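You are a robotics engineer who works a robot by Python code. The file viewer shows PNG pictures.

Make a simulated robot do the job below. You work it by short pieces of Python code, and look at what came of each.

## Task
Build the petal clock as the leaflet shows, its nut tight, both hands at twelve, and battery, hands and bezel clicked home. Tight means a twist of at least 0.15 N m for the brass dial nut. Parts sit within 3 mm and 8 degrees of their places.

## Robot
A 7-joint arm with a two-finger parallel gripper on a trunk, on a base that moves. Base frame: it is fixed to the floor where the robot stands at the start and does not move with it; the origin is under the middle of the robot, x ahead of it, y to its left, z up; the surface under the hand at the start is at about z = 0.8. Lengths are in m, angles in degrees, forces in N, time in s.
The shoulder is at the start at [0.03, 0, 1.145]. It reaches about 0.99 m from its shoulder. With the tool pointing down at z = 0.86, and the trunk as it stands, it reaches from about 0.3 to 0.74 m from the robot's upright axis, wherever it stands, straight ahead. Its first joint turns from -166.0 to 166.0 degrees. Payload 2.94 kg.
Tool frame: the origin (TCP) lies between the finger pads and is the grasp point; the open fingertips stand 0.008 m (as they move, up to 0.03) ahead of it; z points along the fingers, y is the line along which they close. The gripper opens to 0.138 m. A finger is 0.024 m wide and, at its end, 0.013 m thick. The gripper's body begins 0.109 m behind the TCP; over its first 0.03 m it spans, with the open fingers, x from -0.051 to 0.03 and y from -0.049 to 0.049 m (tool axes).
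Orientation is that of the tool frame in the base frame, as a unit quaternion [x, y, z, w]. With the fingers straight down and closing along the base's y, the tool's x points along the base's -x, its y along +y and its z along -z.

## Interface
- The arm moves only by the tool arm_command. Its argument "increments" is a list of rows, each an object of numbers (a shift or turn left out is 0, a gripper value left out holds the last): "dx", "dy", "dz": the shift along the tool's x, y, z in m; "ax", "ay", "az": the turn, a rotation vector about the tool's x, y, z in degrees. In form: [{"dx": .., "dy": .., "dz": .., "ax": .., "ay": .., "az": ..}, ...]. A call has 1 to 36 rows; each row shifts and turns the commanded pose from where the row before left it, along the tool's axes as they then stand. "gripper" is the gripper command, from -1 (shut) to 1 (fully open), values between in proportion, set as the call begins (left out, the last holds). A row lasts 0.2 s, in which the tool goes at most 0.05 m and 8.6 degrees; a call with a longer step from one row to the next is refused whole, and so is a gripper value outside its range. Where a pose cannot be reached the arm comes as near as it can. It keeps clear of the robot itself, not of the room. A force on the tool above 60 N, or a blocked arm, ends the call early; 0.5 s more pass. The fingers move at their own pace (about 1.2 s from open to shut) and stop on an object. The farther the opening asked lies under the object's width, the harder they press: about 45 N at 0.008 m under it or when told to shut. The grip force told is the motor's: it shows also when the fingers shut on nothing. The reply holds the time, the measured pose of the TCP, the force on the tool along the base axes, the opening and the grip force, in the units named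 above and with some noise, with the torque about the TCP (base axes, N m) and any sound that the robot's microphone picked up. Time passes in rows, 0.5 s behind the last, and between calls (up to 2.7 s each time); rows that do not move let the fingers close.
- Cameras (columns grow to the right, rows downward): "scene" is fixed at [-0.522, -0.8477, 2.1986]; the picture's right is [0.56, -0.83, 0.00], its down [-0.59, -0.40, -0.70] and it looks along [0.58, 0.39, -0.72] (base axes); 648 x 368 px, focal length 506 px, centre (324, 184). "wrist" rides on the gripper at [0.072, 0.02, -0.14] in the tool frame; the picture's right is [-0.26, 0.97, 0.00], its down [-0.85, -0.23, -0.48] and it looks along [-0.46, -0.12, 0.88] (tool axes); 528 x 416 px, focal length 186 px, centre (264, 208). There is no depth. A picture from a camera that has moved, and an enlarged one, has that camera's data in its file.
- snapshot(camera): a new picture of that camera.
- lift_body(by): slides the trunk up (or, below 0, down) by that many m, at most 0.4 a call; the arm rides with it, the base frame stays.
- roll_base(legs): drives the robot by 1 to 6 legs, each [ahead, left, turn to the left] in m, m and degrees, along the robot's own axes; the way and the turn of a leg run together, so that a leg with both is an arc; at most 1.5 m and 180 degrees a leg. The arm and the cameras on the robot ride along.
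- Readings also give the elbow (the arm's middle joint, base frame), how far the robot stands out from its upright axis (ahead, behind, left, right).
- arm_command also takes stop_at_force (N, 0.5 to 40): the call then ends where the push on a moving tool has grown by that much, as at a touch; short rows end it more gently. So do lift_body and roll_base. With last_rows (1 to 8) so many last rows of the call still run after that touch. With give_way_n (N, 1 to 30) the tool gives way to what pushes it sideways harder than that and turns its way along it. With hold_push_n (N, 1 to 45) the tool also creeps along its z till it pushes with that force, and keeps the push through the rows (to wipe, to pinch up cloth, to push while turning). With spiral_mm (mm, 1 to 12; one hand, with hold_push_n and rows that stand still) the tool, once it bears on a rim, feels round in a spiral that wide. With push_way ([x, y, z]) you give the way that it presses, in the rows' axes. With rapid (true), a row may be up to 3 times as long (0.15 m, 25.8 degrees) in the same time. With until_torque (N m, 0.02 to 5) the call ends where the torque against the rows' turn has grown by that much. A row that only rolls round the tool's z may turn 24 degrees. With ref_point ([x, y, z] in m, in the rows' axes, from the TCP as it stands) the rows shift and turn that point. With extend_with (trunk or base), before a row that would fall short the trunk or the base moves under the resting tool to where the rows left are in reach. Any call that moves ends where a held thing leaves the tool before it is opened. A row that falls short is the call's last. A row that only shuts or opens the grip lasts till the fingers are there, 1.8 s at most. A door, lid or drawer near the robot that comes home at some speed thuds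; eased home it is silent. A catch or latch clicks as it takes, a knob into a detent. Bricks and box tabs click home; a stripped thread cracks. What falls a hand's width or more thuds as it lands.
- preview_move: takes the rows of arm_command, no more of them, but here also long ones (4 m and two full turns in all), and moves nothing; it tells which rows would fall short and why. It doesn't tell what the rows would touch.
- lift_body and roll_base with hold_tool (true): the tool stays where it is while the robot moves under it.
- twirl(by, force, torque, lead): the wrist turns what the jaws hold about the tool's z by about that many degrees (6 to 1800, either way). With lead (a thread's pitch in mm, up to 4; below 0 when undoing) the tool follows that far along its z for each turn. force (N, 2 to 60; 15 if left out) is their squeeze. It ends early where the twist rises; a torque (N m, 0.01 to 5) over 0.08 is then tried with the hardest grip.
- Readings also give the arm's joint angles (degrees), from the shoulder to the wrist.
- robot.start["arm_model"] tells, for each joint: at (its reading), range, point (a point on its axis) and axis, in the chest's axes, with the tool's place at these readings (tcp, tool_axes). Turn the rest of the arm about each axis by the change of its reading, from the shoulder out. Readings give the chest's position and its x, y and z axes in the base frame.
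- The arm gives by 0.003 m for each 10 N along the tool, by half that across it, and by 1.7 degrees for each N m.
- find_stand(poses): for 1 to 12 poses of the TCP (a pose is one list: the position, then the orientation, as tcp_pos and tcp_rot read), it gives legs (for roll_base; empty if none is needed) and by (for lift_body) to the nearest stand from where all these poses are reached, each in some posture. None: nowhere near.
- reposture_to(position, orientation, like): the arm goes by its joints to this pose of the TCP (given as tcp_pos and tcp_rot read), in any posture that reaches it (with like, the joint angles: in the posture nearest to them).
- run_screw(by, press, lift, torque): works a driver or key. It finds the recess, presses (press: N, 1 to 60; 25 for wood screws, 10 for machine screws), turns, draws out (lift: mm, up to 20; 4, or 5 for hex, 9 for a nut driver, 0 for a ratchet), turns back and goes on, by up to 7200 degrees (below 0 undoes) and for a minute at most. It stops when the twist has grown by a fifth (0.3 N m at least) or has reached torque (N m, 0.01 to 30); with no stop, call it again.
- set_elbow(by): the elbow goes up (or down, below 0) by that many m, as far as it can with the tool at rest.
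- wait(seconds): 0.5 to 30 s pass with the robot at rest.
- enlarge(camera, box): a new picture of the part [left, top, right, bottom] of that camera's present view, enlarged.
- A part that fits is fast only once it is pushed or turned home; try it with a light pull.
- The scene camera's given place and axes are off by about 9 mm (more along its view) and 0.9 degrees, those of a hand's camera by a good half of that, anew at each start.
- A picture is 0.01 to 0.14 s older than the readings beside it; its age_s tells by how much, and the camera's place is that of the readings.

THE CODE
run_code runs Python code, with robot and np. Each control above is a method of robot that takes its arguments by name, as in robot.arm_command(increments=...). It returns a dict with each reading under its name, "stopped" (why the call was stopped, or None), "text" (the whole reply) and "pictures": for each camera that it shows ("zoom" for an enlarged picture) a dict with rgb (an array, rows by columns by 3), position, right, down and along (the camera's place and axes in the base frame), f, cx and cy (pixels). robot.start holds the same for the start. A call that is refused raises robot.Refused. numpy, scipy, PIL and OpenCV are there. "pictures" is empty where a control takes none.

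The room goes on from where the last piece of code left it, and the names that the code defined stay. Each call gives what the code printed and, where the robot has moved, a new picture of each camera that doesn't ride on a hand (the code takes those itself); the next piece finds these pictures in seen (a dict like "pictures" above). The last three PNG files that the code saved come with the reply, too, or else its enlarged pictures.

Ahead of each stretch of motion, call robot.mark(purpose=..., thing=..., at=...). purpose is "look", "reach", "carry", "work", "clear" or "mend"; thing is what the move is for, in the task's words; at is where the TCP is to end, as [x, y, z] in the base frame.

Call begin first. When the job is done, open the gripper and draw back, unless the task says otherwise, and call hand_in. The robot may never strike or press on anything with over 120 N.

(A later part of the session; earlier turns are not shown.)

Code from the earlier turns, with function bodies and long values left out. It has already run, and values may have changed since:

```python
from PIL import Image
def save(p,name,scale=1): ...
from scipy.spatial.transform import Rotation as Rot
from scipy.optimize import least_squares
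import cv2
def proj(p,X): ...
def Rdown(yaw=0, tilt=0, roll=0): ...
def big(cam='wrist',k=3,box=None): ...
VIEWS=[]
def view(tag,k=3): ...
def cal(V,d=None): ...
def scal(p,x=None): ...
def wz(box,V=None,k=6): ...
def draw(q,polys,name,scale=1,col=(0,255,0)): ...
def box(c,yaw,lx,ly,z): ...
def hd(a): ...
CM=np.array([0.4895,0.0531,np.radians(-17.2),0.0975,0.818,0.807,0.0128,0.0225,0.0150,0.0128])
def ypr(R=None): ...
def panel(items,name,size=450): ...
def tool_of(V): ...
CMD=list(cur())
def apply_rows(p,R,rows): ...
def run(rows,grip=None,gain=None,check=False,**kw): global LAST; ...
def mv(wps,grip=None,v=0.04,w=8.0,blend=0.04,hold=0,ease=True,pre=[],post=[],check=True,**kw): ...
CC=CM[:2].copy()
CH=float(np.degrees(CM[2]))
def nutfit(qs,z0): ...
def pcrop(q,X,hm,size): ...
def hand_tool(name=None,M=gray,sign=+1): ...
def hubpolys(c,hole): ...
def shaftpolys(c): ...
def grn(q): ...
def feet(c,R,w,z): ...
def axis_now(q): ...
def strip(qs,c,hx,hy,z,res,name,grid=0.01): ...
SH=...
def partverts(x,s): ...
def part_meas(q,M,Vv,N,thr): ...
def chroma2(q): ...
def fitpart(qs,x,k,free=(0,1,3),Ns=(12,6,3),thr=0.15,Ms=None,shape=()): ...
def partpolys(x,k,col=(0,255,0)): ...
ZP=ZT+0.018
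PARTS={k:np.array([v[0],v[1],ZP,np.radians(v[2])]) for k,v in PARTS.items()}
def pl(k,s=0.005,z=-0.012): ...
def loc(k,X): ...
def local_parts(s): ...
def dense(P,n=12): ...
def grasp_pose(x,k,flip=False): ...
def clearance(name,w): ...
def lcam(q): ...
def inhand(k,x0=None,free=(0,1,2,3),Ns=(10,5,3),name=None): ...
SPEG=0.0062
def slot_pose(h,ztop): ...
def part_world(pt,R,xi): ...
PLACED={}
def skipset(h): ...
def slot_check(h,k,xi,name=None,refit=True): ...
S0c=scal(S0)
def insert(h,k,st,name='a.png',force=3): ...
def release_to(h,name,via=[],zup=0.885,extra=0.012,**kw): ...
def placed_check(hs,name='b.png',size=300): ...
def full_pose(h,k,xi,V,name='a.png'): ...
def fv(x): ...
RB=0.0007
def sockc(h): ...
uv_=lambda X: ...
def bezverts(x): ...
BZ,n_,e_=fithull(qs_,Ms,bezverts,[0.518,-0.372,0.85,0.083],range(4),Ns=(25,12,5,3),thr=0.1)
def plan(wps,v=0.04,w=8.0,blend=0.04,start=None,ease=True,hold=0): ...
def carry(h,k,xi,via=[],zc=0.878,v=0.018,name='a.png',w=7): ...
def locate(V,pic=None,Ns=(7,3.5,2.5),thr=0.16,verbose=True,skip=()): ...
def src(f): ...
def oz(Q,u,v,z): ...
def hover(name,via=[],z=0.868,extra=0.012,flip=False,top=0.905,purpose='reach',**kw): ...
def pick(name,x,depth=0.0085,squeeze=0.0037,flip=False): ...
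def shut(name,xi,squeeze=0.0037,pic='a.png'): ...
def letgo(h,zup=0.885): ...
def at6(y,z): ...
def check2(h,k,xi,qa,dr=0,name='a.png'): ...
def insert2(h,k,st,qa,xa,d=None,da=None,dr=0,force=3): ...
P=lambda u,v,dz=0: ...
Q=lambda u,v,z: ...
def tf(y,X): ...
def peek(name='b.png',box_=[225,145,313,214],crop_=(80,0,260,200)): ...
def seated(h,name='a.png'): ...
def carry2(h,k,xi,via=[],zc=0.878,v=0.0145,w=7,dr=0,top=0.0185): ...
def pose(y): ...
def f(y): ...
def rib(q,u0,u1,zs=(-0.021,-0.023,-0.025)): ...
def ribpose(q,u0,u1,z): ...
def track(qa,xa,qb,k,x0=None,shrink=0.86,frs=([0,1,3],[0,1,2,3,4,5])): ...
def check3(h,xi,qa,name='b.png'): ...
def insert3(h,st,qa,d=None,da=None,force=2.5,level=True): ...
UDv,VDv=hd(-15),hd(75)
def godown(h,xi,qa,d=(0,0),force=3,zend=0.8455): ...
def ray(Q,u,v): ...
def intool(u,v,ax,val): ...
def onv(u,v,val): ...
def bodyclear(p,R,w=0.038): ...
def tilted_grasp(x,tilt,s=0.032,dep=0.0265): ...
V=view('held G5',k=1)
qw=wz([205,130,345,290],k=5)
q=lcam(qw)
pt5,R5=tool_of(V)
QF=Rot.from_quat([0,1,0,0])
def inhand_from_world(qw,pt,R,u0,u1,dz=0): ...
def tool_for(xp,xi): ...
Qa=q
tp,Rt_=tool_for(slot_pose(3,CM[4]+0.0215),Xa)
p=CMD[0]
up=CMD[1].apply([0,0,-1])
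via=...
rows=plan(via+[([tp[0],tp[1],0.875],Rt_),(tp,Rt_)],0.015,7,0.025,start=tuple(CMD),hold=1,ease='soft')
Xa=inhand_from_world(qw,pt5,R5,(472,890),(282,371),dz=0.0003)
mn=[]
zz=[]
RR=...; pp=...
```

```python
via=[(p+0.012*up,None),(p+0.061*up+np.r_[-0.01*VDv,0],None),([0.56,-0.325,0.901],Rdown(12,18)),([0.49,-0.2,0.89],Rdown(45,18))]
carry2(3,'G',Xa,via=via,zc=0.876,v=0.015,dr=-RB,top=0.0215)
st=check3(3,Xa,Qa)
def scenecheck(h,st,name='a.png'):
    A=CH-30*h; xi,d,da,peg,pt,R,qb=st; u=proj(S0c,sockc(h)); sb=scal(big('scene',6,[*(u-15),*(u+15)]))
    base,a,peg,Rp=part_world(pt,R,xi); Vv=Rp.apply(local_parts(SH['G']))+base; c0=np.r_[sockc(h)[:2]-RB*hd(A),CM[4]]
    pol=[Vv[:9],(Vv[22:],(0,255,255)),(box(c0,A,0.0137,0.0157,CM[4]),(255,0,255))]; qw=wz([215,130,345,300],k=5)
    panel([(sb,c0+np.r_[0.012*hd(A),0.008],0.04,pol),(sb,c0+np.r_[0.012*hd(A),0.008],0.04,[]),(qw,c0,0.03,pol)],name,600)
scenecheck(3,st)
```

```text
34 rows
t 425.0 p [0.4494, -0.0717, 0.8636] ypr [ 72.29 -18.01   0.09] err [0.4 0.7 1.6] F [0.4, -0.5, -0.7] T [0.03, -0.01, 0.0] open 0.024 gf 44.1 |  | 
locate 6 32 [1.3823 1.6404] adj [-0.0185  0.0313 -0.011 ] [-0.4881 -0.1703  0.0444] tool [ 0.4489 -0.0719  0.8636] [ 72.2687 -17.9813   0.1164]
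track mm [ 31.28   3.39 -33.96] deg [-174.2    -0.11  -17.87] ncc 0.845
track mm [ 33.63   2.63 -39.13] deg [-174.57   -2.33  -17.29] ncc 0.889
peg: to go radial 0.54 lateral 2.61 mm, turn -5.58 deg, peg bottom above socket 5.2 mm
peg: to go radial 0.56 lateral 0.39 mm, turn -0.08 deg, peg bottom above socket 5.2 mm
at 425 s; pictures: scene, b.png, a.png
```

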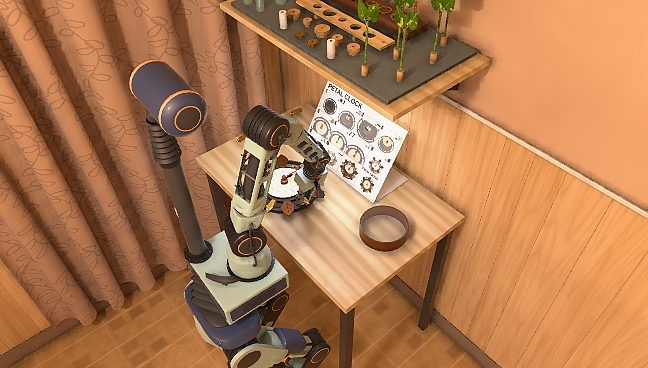

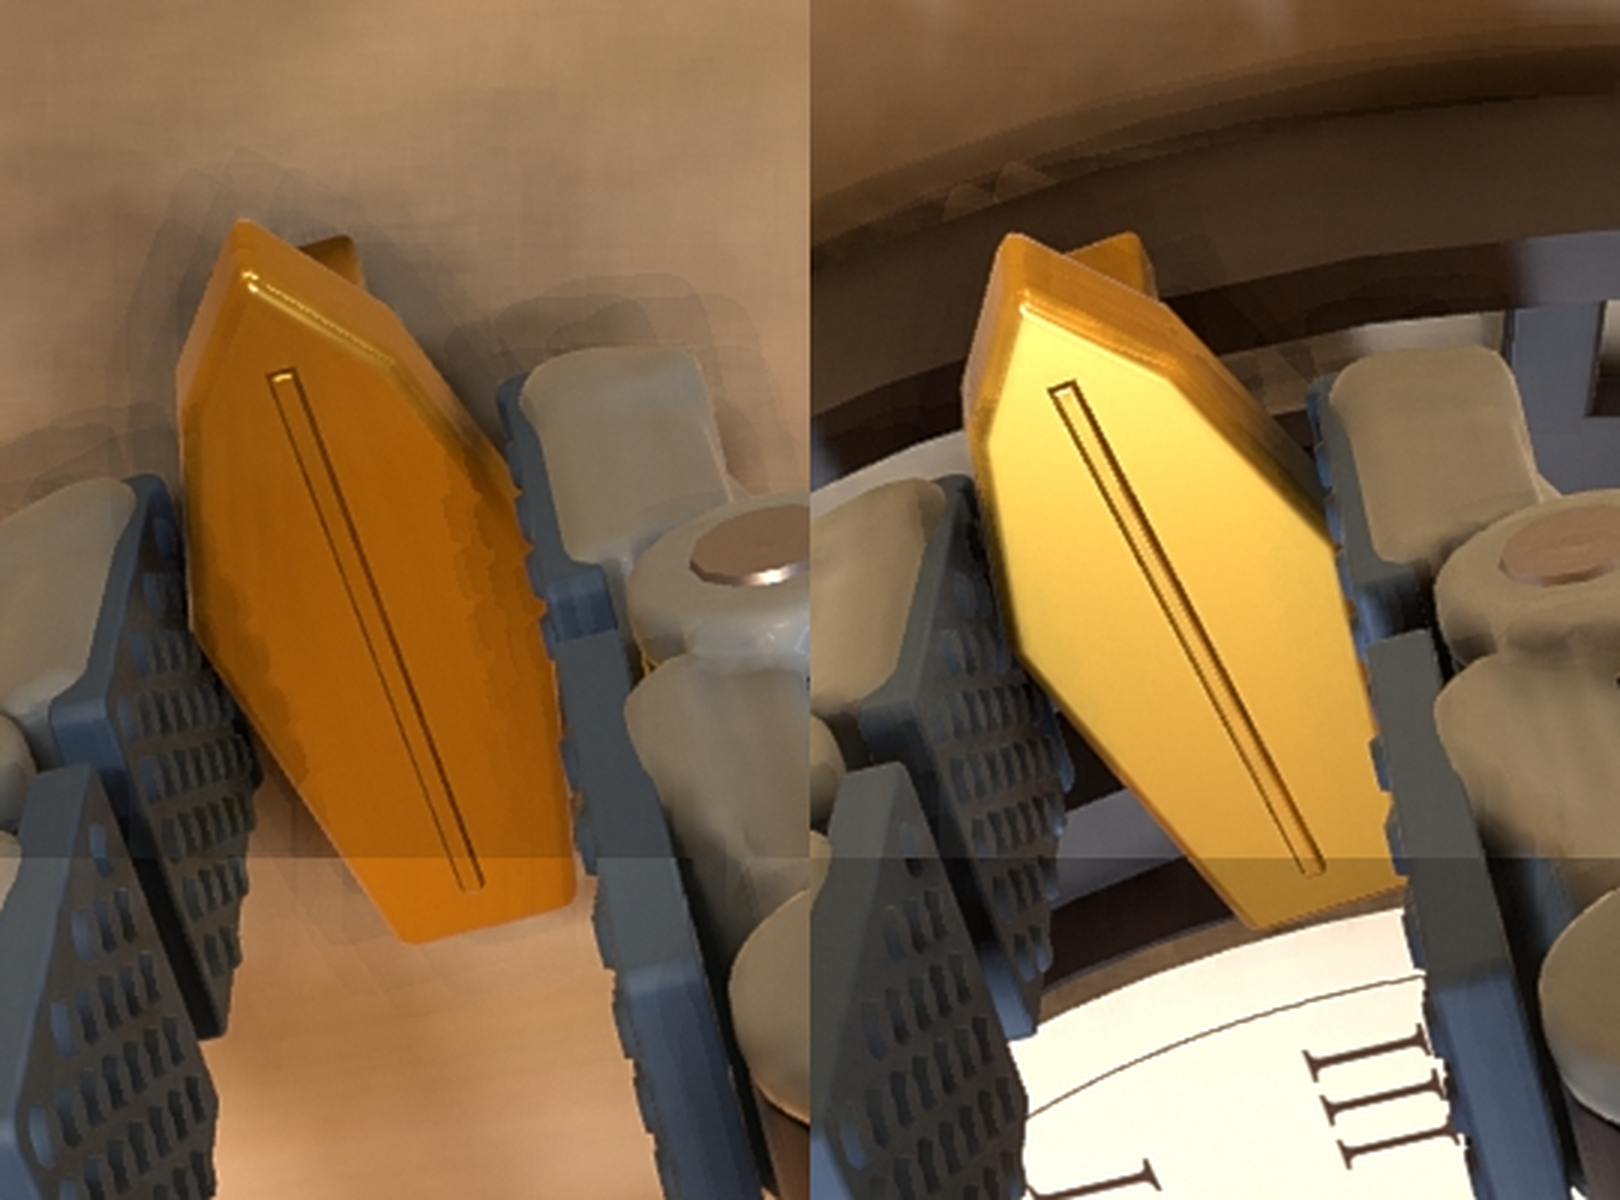

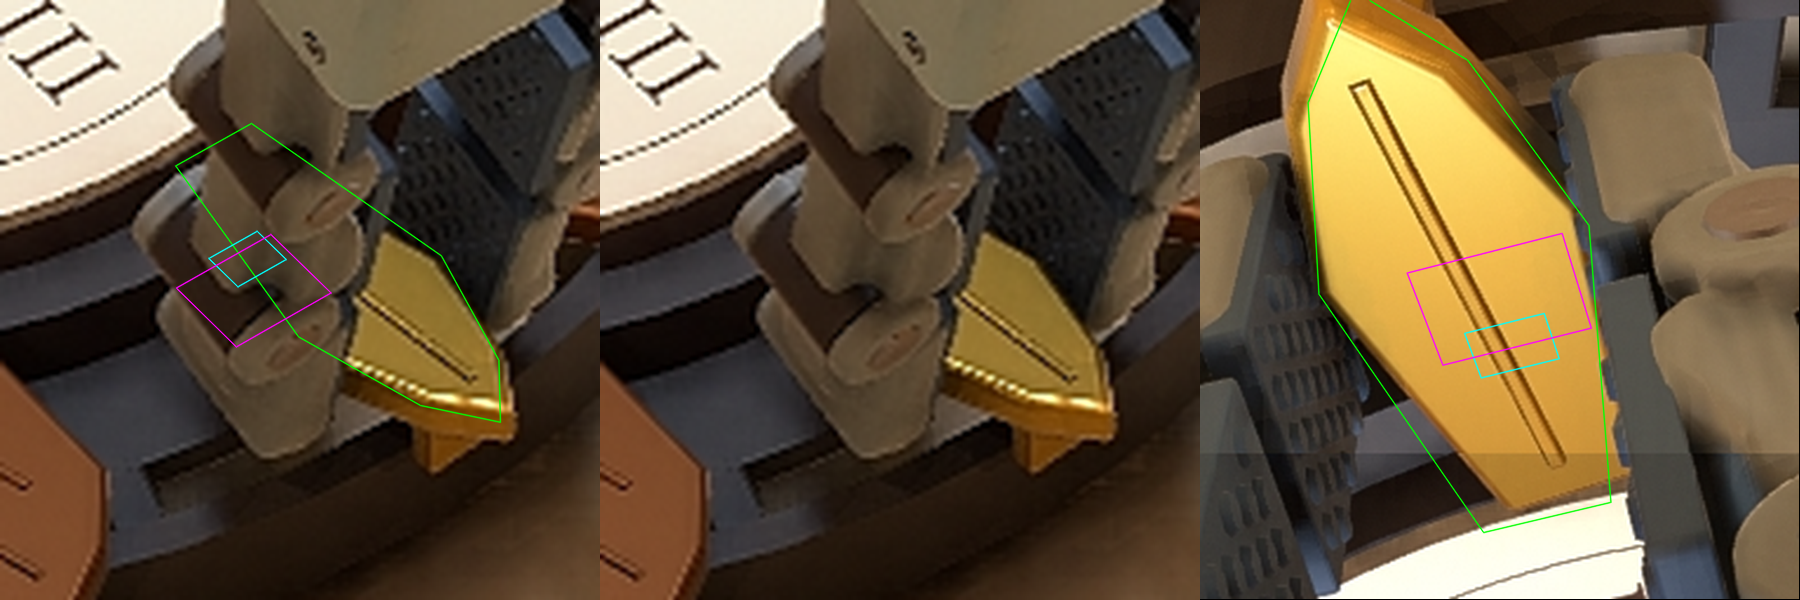

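```python
xi,d,da,peg,pt,R,qb=st
a=np.asarray(Qa['rgb'])[190:460,215:385]; b=np.asarray(qb['rgb'])[190:460,215:385]
Image.fromarray(np.hstack([a,b])).resize((1700,1350),Image.BICUBIC).save('b.png')
u=proj(S0c,np.r_[CC+0.14*hd(CH-90),0.835]); sb=scal(big('scene',6,[*(u-8),*(u+8)])); Image.fromarray(np.asarray(sb['rgb'])).resize((960,960),Image.BICUBIC).save('c.png')
```

```text
at 425 s; pictures: b.png, c.png
```

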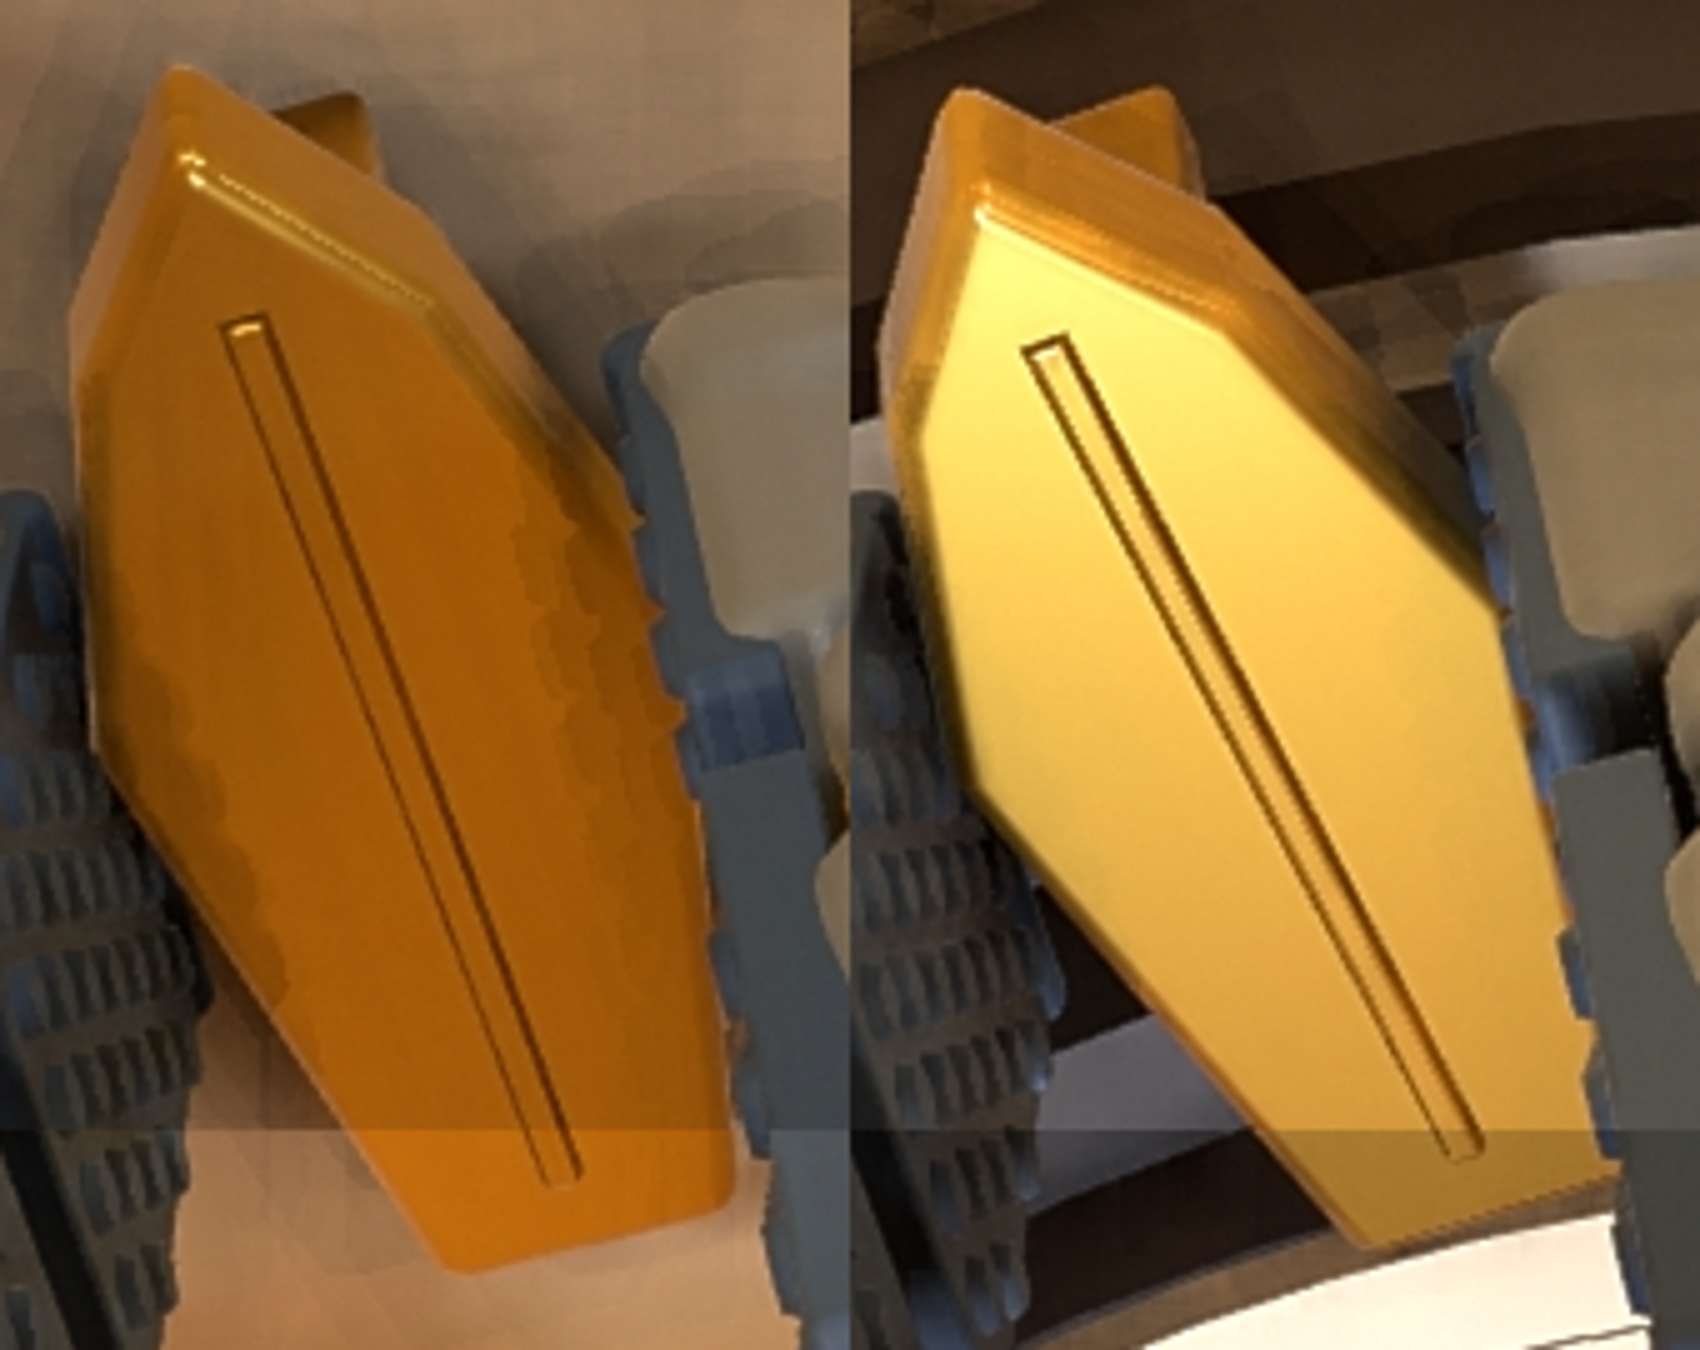

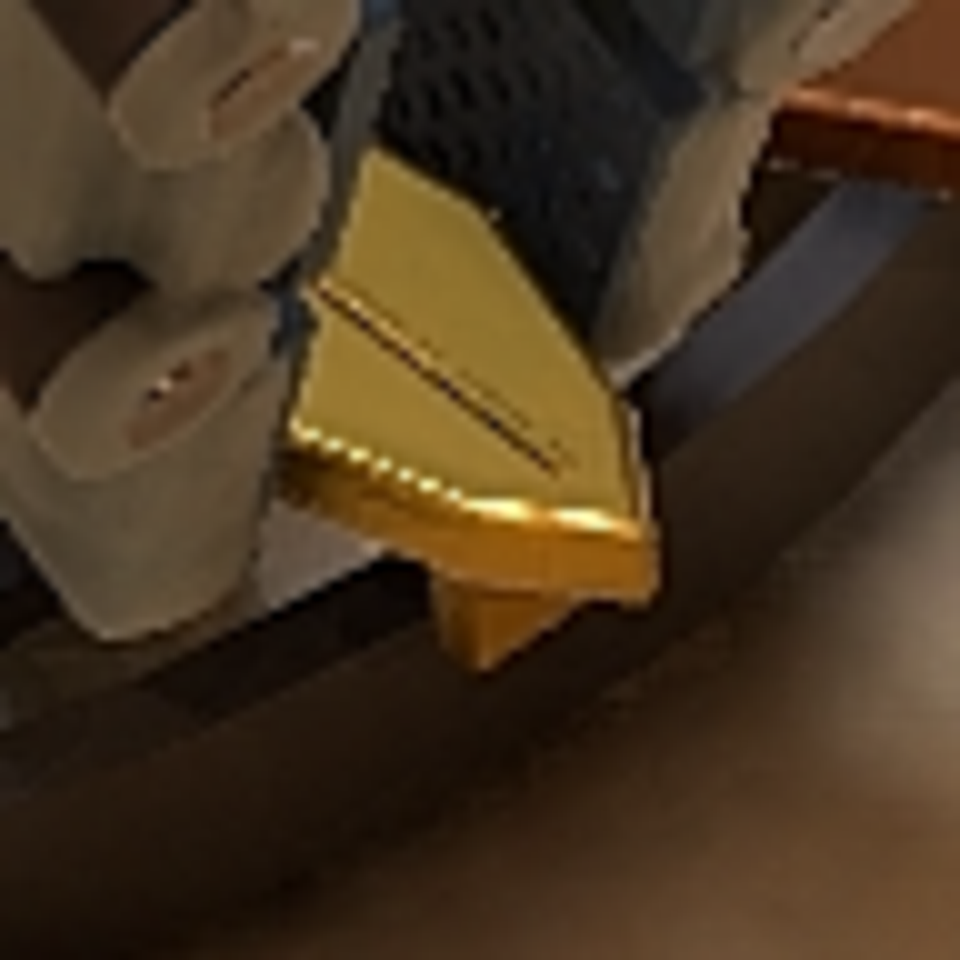

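```python
def RP(x): return Rot.from_euler('z',x[3])*Rot.from_rotvec([x[4],x[5],0])
def model_pt(q,x,uv,z):
    o,d=ray(q,*uv); o=RP(x).inv().apply(o-x[:3]); d=RP(x).inv().apply(d); return o+d*(z-o[2])/d[2]
C_=[((218,326),(1020,348),0,1),((268,313),(1068,333),0,1),((583,1177),(1485,1150),0,1),((546,1189),(1450,1163),0,1),((181,66),(963,88),-0.0052,1),((355,91),(1165,87),-0.0175,1),((430,215),(1218,208),-0.0052,0.5),((455,1273),(1362,1250),-0.001,0.7),((430,315),(1222,332),0,0.4),((95,750),(968,798),-0.001,0.2)]
M_=np.array([model_pt(Qa,Xa,(215+a[0]/5,190+a[1]/5),z) for a,b,z,w in C_]); U_=np.array([(215+(b[0]-850)/5,190+b[1]/5) for a,b,z,w in C_]); W_=np.array([w for *_,w in C_])
print(np.round(M_*1000,1))
g0=np.array([0.0353,0,-0.003]); G0=RP(Xa).apply(g0)+Xa[:3]
for sig in (0.0003,0.001,0.005):
    f=lambda x:np.r_[((proj(qb,RP(x).apply(M_)+x[:3])-U_)*W_[:,None]).ravel()/0.4,(RP(x).apply(g0)+x[:3]-G0)/[sig,0.0003,sig]]
    s=least_squares(f,Xa,x_scale=[.001]*3+[.02]*3); xn=s.x
    base,a,peg,Rp=part_world(pt,R,xn); A=CH-90; d=sockc(3)[:2]-RB*hd(A)-peg[:2]
    print(sig,np.round(xn[:3]*1000,2),np.round(np.degrees(xn[3:]),2),'grip shift',np.round((RP(xn).apply(g0)+xn[:3]-G0)*1000,2),'rms',np.round(np.sqrt(np.mean(s.fun[:-3]**2)),2))
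    print('   world ZYX',np.round(Rp.as_euler('ZYX',degrees=True),2),'to go',round(d@hd(A)*1000,2),round(d@hd(A+90)*1000,2),'gap',round((peg[2]-0.001-CM[4])*1000,1),'scene',np.round(proj(sb,Rp.apply(np.array([(M_[0]+M_[1])/2,M_[4]]))+base)*10))
    if sig==0.001: Xn=xn
```

```text
[[ 55.8   1.1   0. ]
 [ 55.8  -0.8   0. ]
 [  5.9  -0.9   0. ]
 [  5.7   0.8   0. ]
 [ 63.4  -0.1  -5.2]
 [ 51.8  -4.5 -17.5]
 [ 54.3  -7.   -5.2]
 [  0.5   6.1  -1. ]
 [ 53.9  -6.4   0. ]
 [ 36.5  11.8  -1. ]]
0.0003 [ 30.82   3.03 -34.43] [-175.03   -2.04  -18.96] grip shift [-0.24 -0.08  0.18] rms 1.55
   world ZYX [-102.66   -1.03   -0.59] to go -0.13 2.91 gap 4.7 scene [[570. 464.]
 [655. 591.]]
0.001 [ 30.54   3.08 -33.96] [-175.07   -2.    -19.17] grip shift [-0.49 -0.01  0.78] rms 1.51
   world ZYX [-102.71   -1.24   -0.56] to go -0.6 2.95 gap 5.1 scene [[573. 462.]
 [658. 590.]]
0.005 [ 30.42   3.1  -33.75] [-175.09   -1.99  -19.26] grip shift [-0.6   0.02  1.04] rms 1.5
   world ZYX [-102.73   -1.33   -0.55] to go -0.81 2.97 gap 5.3 scene [[574. 461.]
 [659. 589.]]
at 425 s; pictures: none, as the robot has not moved
```

```python
print([(i,v['tag'],v['rgb'].shape[0]) for i,v in enumerate(VIEWS)][-24:])
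from scipy.ndimage import map_coordinates as mc
def orth(q,c,z,half,res=0.00015,ang=0):
    n=int(2*half/res); t=(np.arange(n)-n/2+0.5)*res; X=np.array(c)[None,None,:2]+t[::-1,None,None]*hd(ang)+t[None,:,None]*hd(ang-90); X=np.concatenate([X,np.full((n,n,1),z)],2).reshape(-1,3)
    uv=proj(q,X)-0.5; im=np.asarray(q['rgb']).astype(np.float32); return np.stack([mc(im[...,k],[uv[:,1],uv[:,0]],order=1) for k in range(3)],1).reshape(n,n,3).astype(np.uint8)
sel=[v for v in VIEWS if v['tag'] in ('slot8','slot7','after7','slot1','slot6','slot3') and v.get('adj') is not None]
sel=[[v for v in sel if v['tag']==t][-1] for t in ('slot8','after7','slot6','slot1','slot3')]
Image.fromarray(np.hstack([orth(cal(v),CC,0.8285,0.08,0.00045,CH) for v in sel])).save('a.png')
```

```text
[(70, 'slot6', 1248), (71, 'over L6', 416), (72, 'righted', 416), (73, 'slot8', 1248), (74, 'slot8', 1248), (75, 'over G1', 416), (76, 'slot7', 1248), (77, 'slot7', 1248), (78, 'lev', 1248), (79, 'after7', 1248), (80, 'over G3', 416), (81, 'drop4', 832), (82, 'over G2', 416), (83, 'slot5', 1248), (84, 'slot5', 1248), (85, 'over G6', 416), (86, 'G6 wide', 832), (87, 'slot1', 1248), (88, 'slot1', 1248), (89, 'slot1', 1248), (90, 'over G5', 416), (91, 'at G5', 416), (92, 'held G5', 416), (93, 'slot3', 1248)]
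at 425 s; pictures: a.png
```

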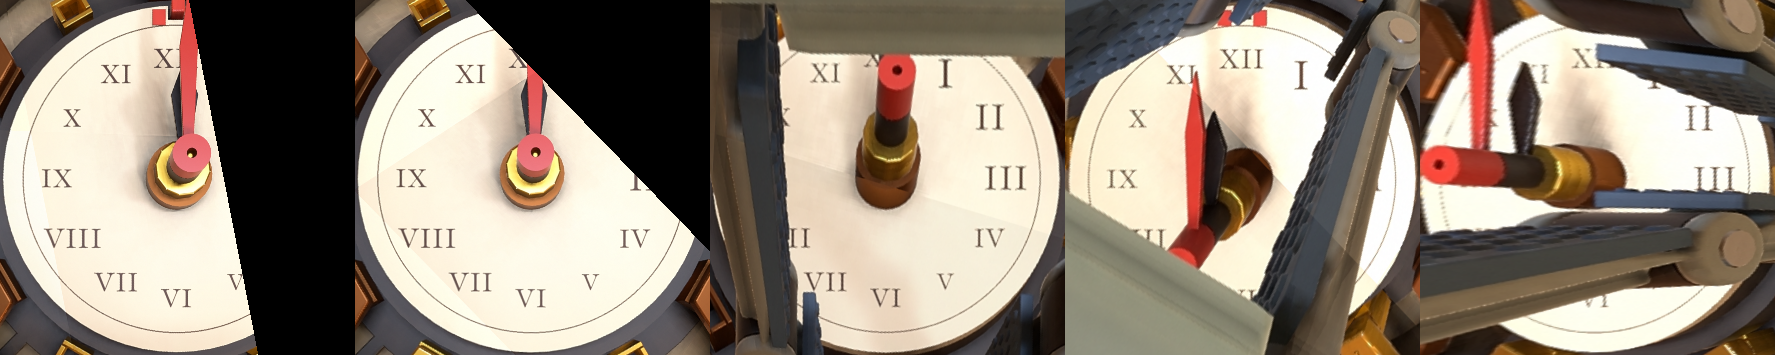

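```python
Vn=VIEWS[-1]; Vr=sel[2]; c=CC+0.055*hd(CH-75); res=0.0001
qn=wz([240,190,340,300],Vn,k=6)
A_=orth(cal(Vr),c,0.8285,0.03,res,CH); B_=orth(qn,c,0.8285,0.03,res,CH); Image.fromarray(np.hstack([A_,B_])).save('a.png')
def reg(A_,B_,box_,m=25):
    l,t,r_,b=box_; f=lambda I:cv2.GaussianBlur(I[...,1].astype(np.float32),(0,0),2)
    s=cv2.matchTemplate(f(A_)[t-m:b+m,l-m:r_+m],f(B_)[t:b,l:r_],cv2.TM_CCOEFF_NORMED); j,i=np.unravel_index(s.argmax(),s.shape); return (i-m)*res*1000,-(j-m)*res*1000,round(float(s.max()),2)
print('ref minus now (toward 3, toward 12) mm: II',reg(A_,B_,(160,90,310,240)),'III',reg(A_,B_,(200,365,410,480)))
```

```text
ref minus now (toward 3, toward 12) mm: II (np.float64(0.4), np.float64(0.4), 0.72) III (np.float64(0.5), np.float64(0.30000000000000004), 0.99)
at 425 s; pictures: a.png
```

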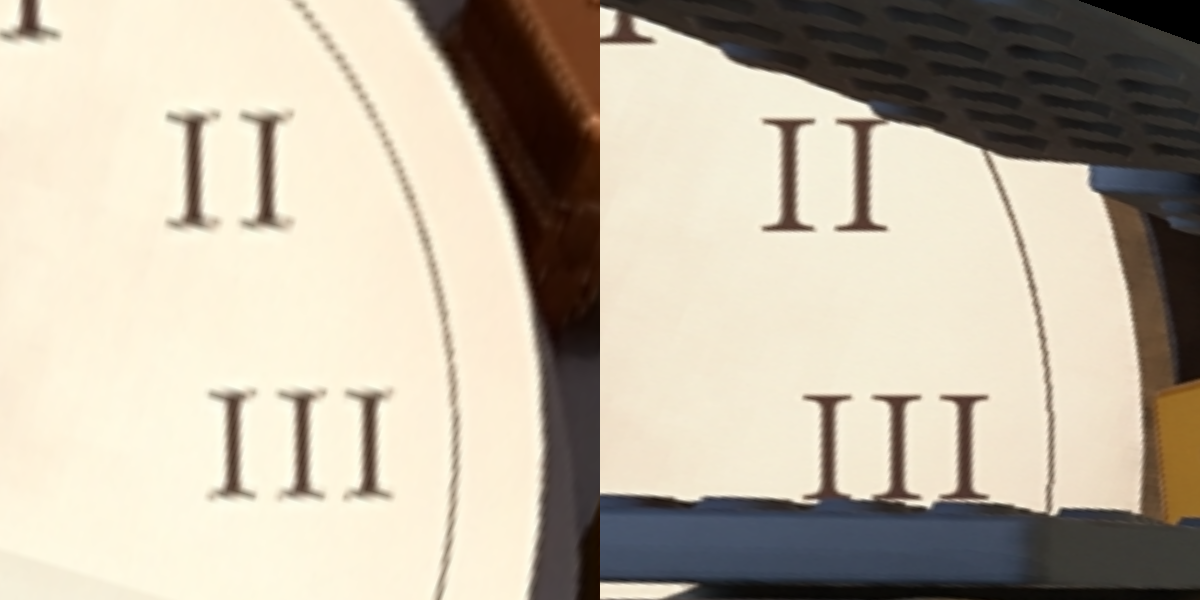

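```python
Xa=Xn.copy(); Qa=qb
base,a,peg,Rp=part_world(pt,R,Xa); A=CH-90
ptrue=pt+np.r_[0.0003*hd(A)+0.0003*hd(A+90),0]
xp=slot_pose(3,CM[4]+0.018+0.002); xp[:2]-=RB*hd(A)
tp,Rt_=tool_for(xp,Xa); print(tp-ptrue,ypr(Rt_))
p,Rc=CMD
robot.mark(purpose='carry',thing='gold petal',at=[tp[0],tp[1],0.85])
r=mv([(p+(tp-ptrue)*0.9,Rt_*R.inv()*Rc)],v=0.0015,w=2,blend=0,ease=False,hold=1,gain=0)
st=check3(3,Xa,Qa)
Vn=VIEWS[-1]; qn=wz([240,190,340,300],Vn,k=6); B_=orth(qn,c,0.8285,0.03,res,CH); Image.fromarray(np.hstack([A_,B_])).save('a.png'); print('II',reg(A_,B_,(160,150,310,240)),'III',reg(A_,B_,(200,365,410,450)))
```

```text
[-0.0006  0.0002 -0.0038] [ 67.3989 -19.2685  -0.3623]
t 426.1 p [0.4488, -0.0728, 0.8586] ypr [ 67.39 -19.1   -0.84] err [ 0.3 -0.8 -0.5] F [0.1, -0.2, 0.2] T [0.03, 0.02, -0.01] open 0.024 gf 43.4 |  | 
locate 11 29 [1.4186 1.539 ] adj [ 0.0246  0.0144 -0.0046] [-1.3219  0.3116  0.6718] tool [ 0.4475 -0.0725  0.8593] [ 67.38   -19.1142  -0.816 ]
track mm [ 30.46   3.07 -33.96] deg [-175.07   -2.    -19.17] ncc 0.981
track mm [ 30.89   2.98 -35.03] deg [-174.9    -1.36  -19.3 ] ncc 0.984
peg: to go radial -0.87 lateral 0.46 mm, turn 0.17 deg, peg bottom above socket 1.3 mm
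peg: to go radial -0.79 lateral 0.46 mm, turn 0.17 deg, peg bottom above socket 1.3 mm
II (np.float64(0.5), np.float64(0.5), 0.99) III (np.float64(0.5), np.float64(0.4), 0.67)
at 426 s; pictures: scene, b.png, a.png
```

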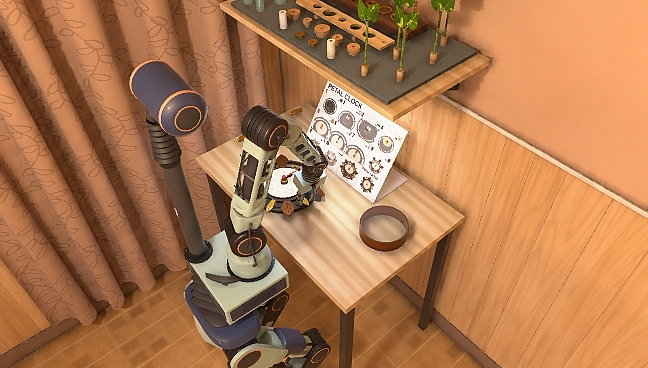

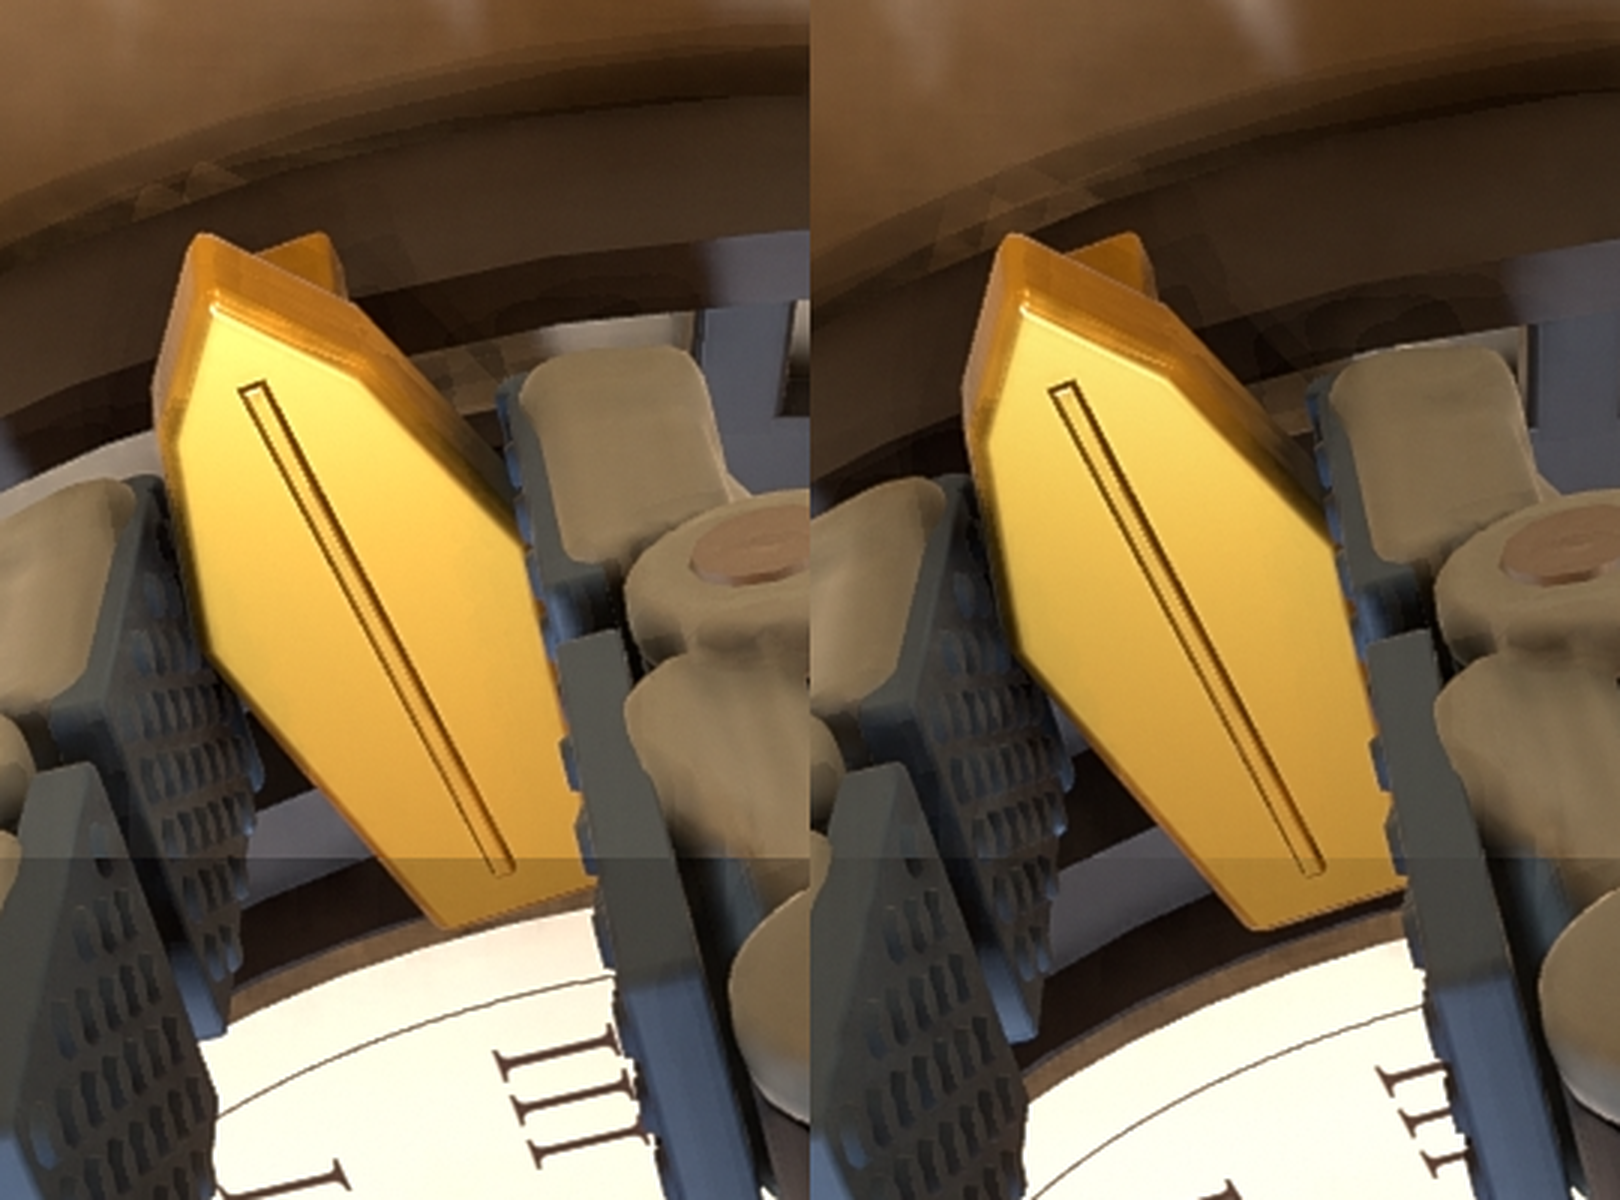

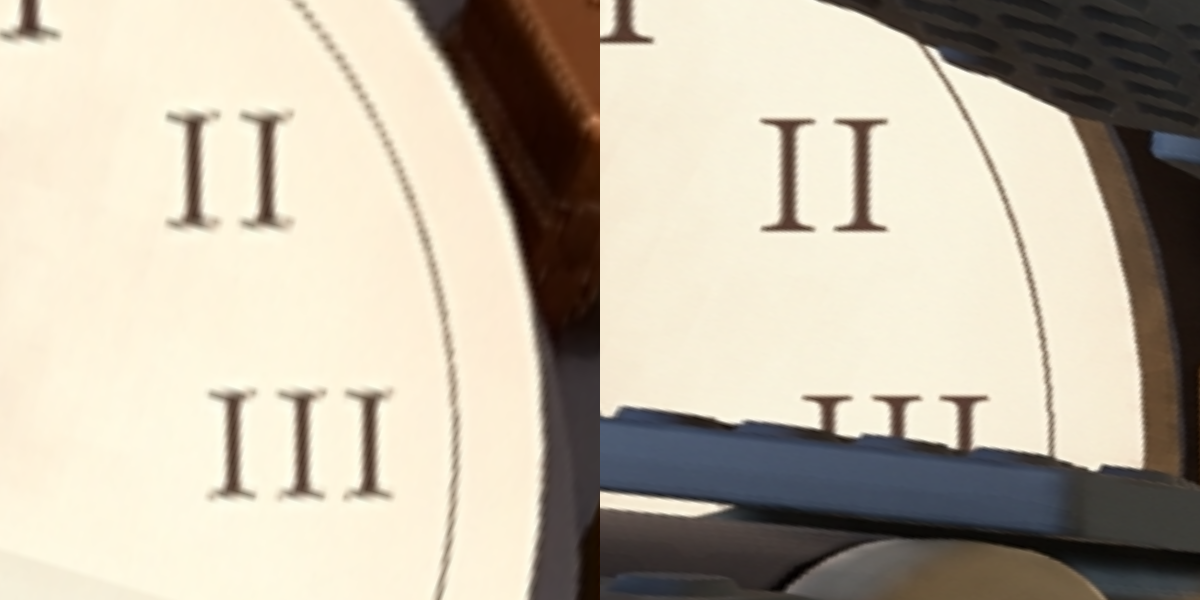

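```python
st=insert3(3,st,Qa,d=(-0.75,0.0),da=0,force=3)
```

```text
t 428.2 p [0.4475, -0.072, 0.8513] ypr [ 67.38 -19.16  -0.74] err [-1.2 -0.6  0. ] F [-0.1, -0.2, 0.6] T [-0.02, -0.02, -0.04] open 0.024 gf 44.8 | stopped in row 8: the force on the tool changed by as much a | 
force radial 0.2 lateral -0.0
locate 7 30 [1.2679 1.3868] adj [-0.0524 -0.0399 -0.005 ] [ 0.3389 -0.3825  0.0253] tool [ 0.4478 -0.0724  0.8513] [ 67.391  -19.1268  -0.801 ]
track mm [ 30.47   3.12 -33.96] deg [-175.01   -2.    -19.17] ncc 0.98
track mm [ 30.62   3.06 -34.38] deg [-175.14   -2.65  -19.27] ncc 0.981
peg: to go radial -0.63 lateral 0.20 mm, turn 0.09 deg, peg bottom above socket -6.6 mm
peg: to go radial -0.57 lateral 0.17 mm, turn 0.15 deg, peg bottom above socket -6.6 mm
at 428 s; pictures: scene, b.png
```

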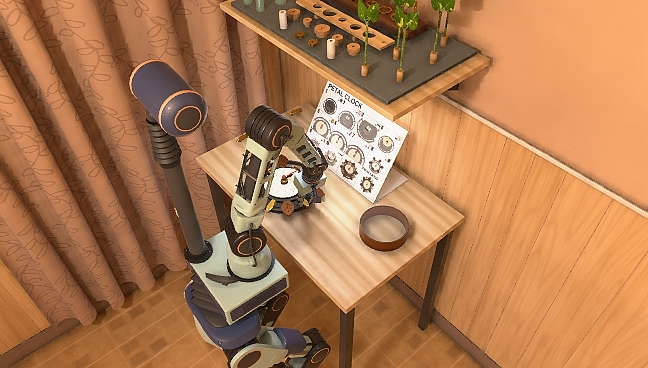

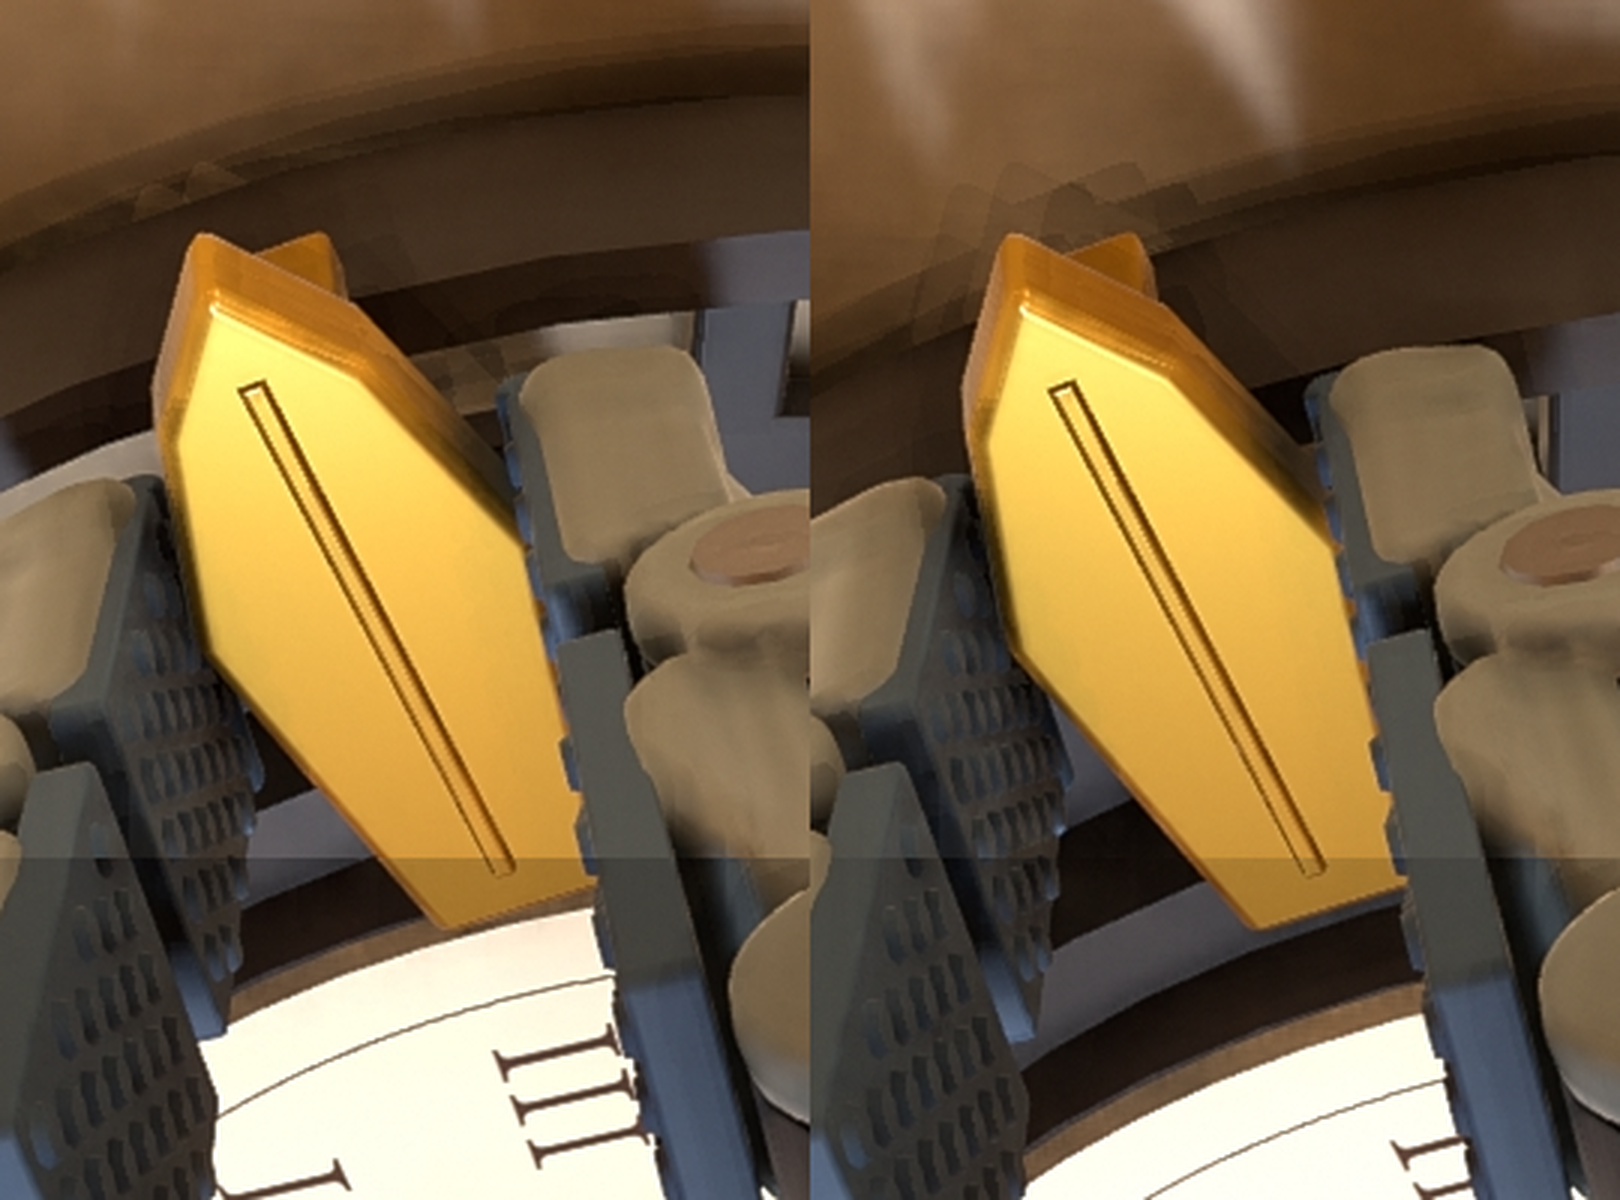

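```python
via=letgo(3,zup=0.925)
p=CMD[0]
r=mv([([p[0],p[1]-0.004,0.89],Rdown(58,14)),([0.47,-0.02,0.925],Rdown(5,0))],v=0.03,blend=0.02)
sb=scal(big('scene',6,[232,140,340,225])); save(sb,'c.png',1.5)
V=view('rise3',3); pt,R=locate(V,skip=tuple(PLACED)); qv=cal(V)
def nominal(h): 
    x0=slot_pose(h,0.8238); x0[:2]-=RB*hd(CH-30*h); return x0
draw(qv,[partverts(nominal(h),SH['L' if h%2==0 else 'G'])[:9] for h in PLACED],'a.png',0.9)
draw(sb,[partverts(nominal(h),SH['L' if h%2==0 else 'G'])[:9] for h in PLACED],'c.png',2)
```

```text
t 429.5 p [0.4486, -0.0726, 0.8692] ypr [ 67.35 -19.13  -0.57] err [-0.1 -1.2 -0.1] F [-0.6, -0.2, -0.2] T [0.0, 0.04, 0.03] open 0.0336 gf 0.0 |  | 
t 431.9 p [0.4695, -0.0209, 0.9252] ypr [ 5.04 -0.34 -0.02] err [-0.5 -0.9  0.2] F [0.7, 0.1, -0.3] T [0.0, 0.02, -0.01] open 0.0336 gf 0.0 |  | 
locate 33 49 [0.2236 0.8252] adj [ 0.0267  0.0333 -0.0361] [0.4698 0.6457 0.1048] tool [ 0.47   -0.0203  0.9253] [ 5.0076 -0.3127  0.0144]
at 432 s; pictures: scene, a.png, c.png
```

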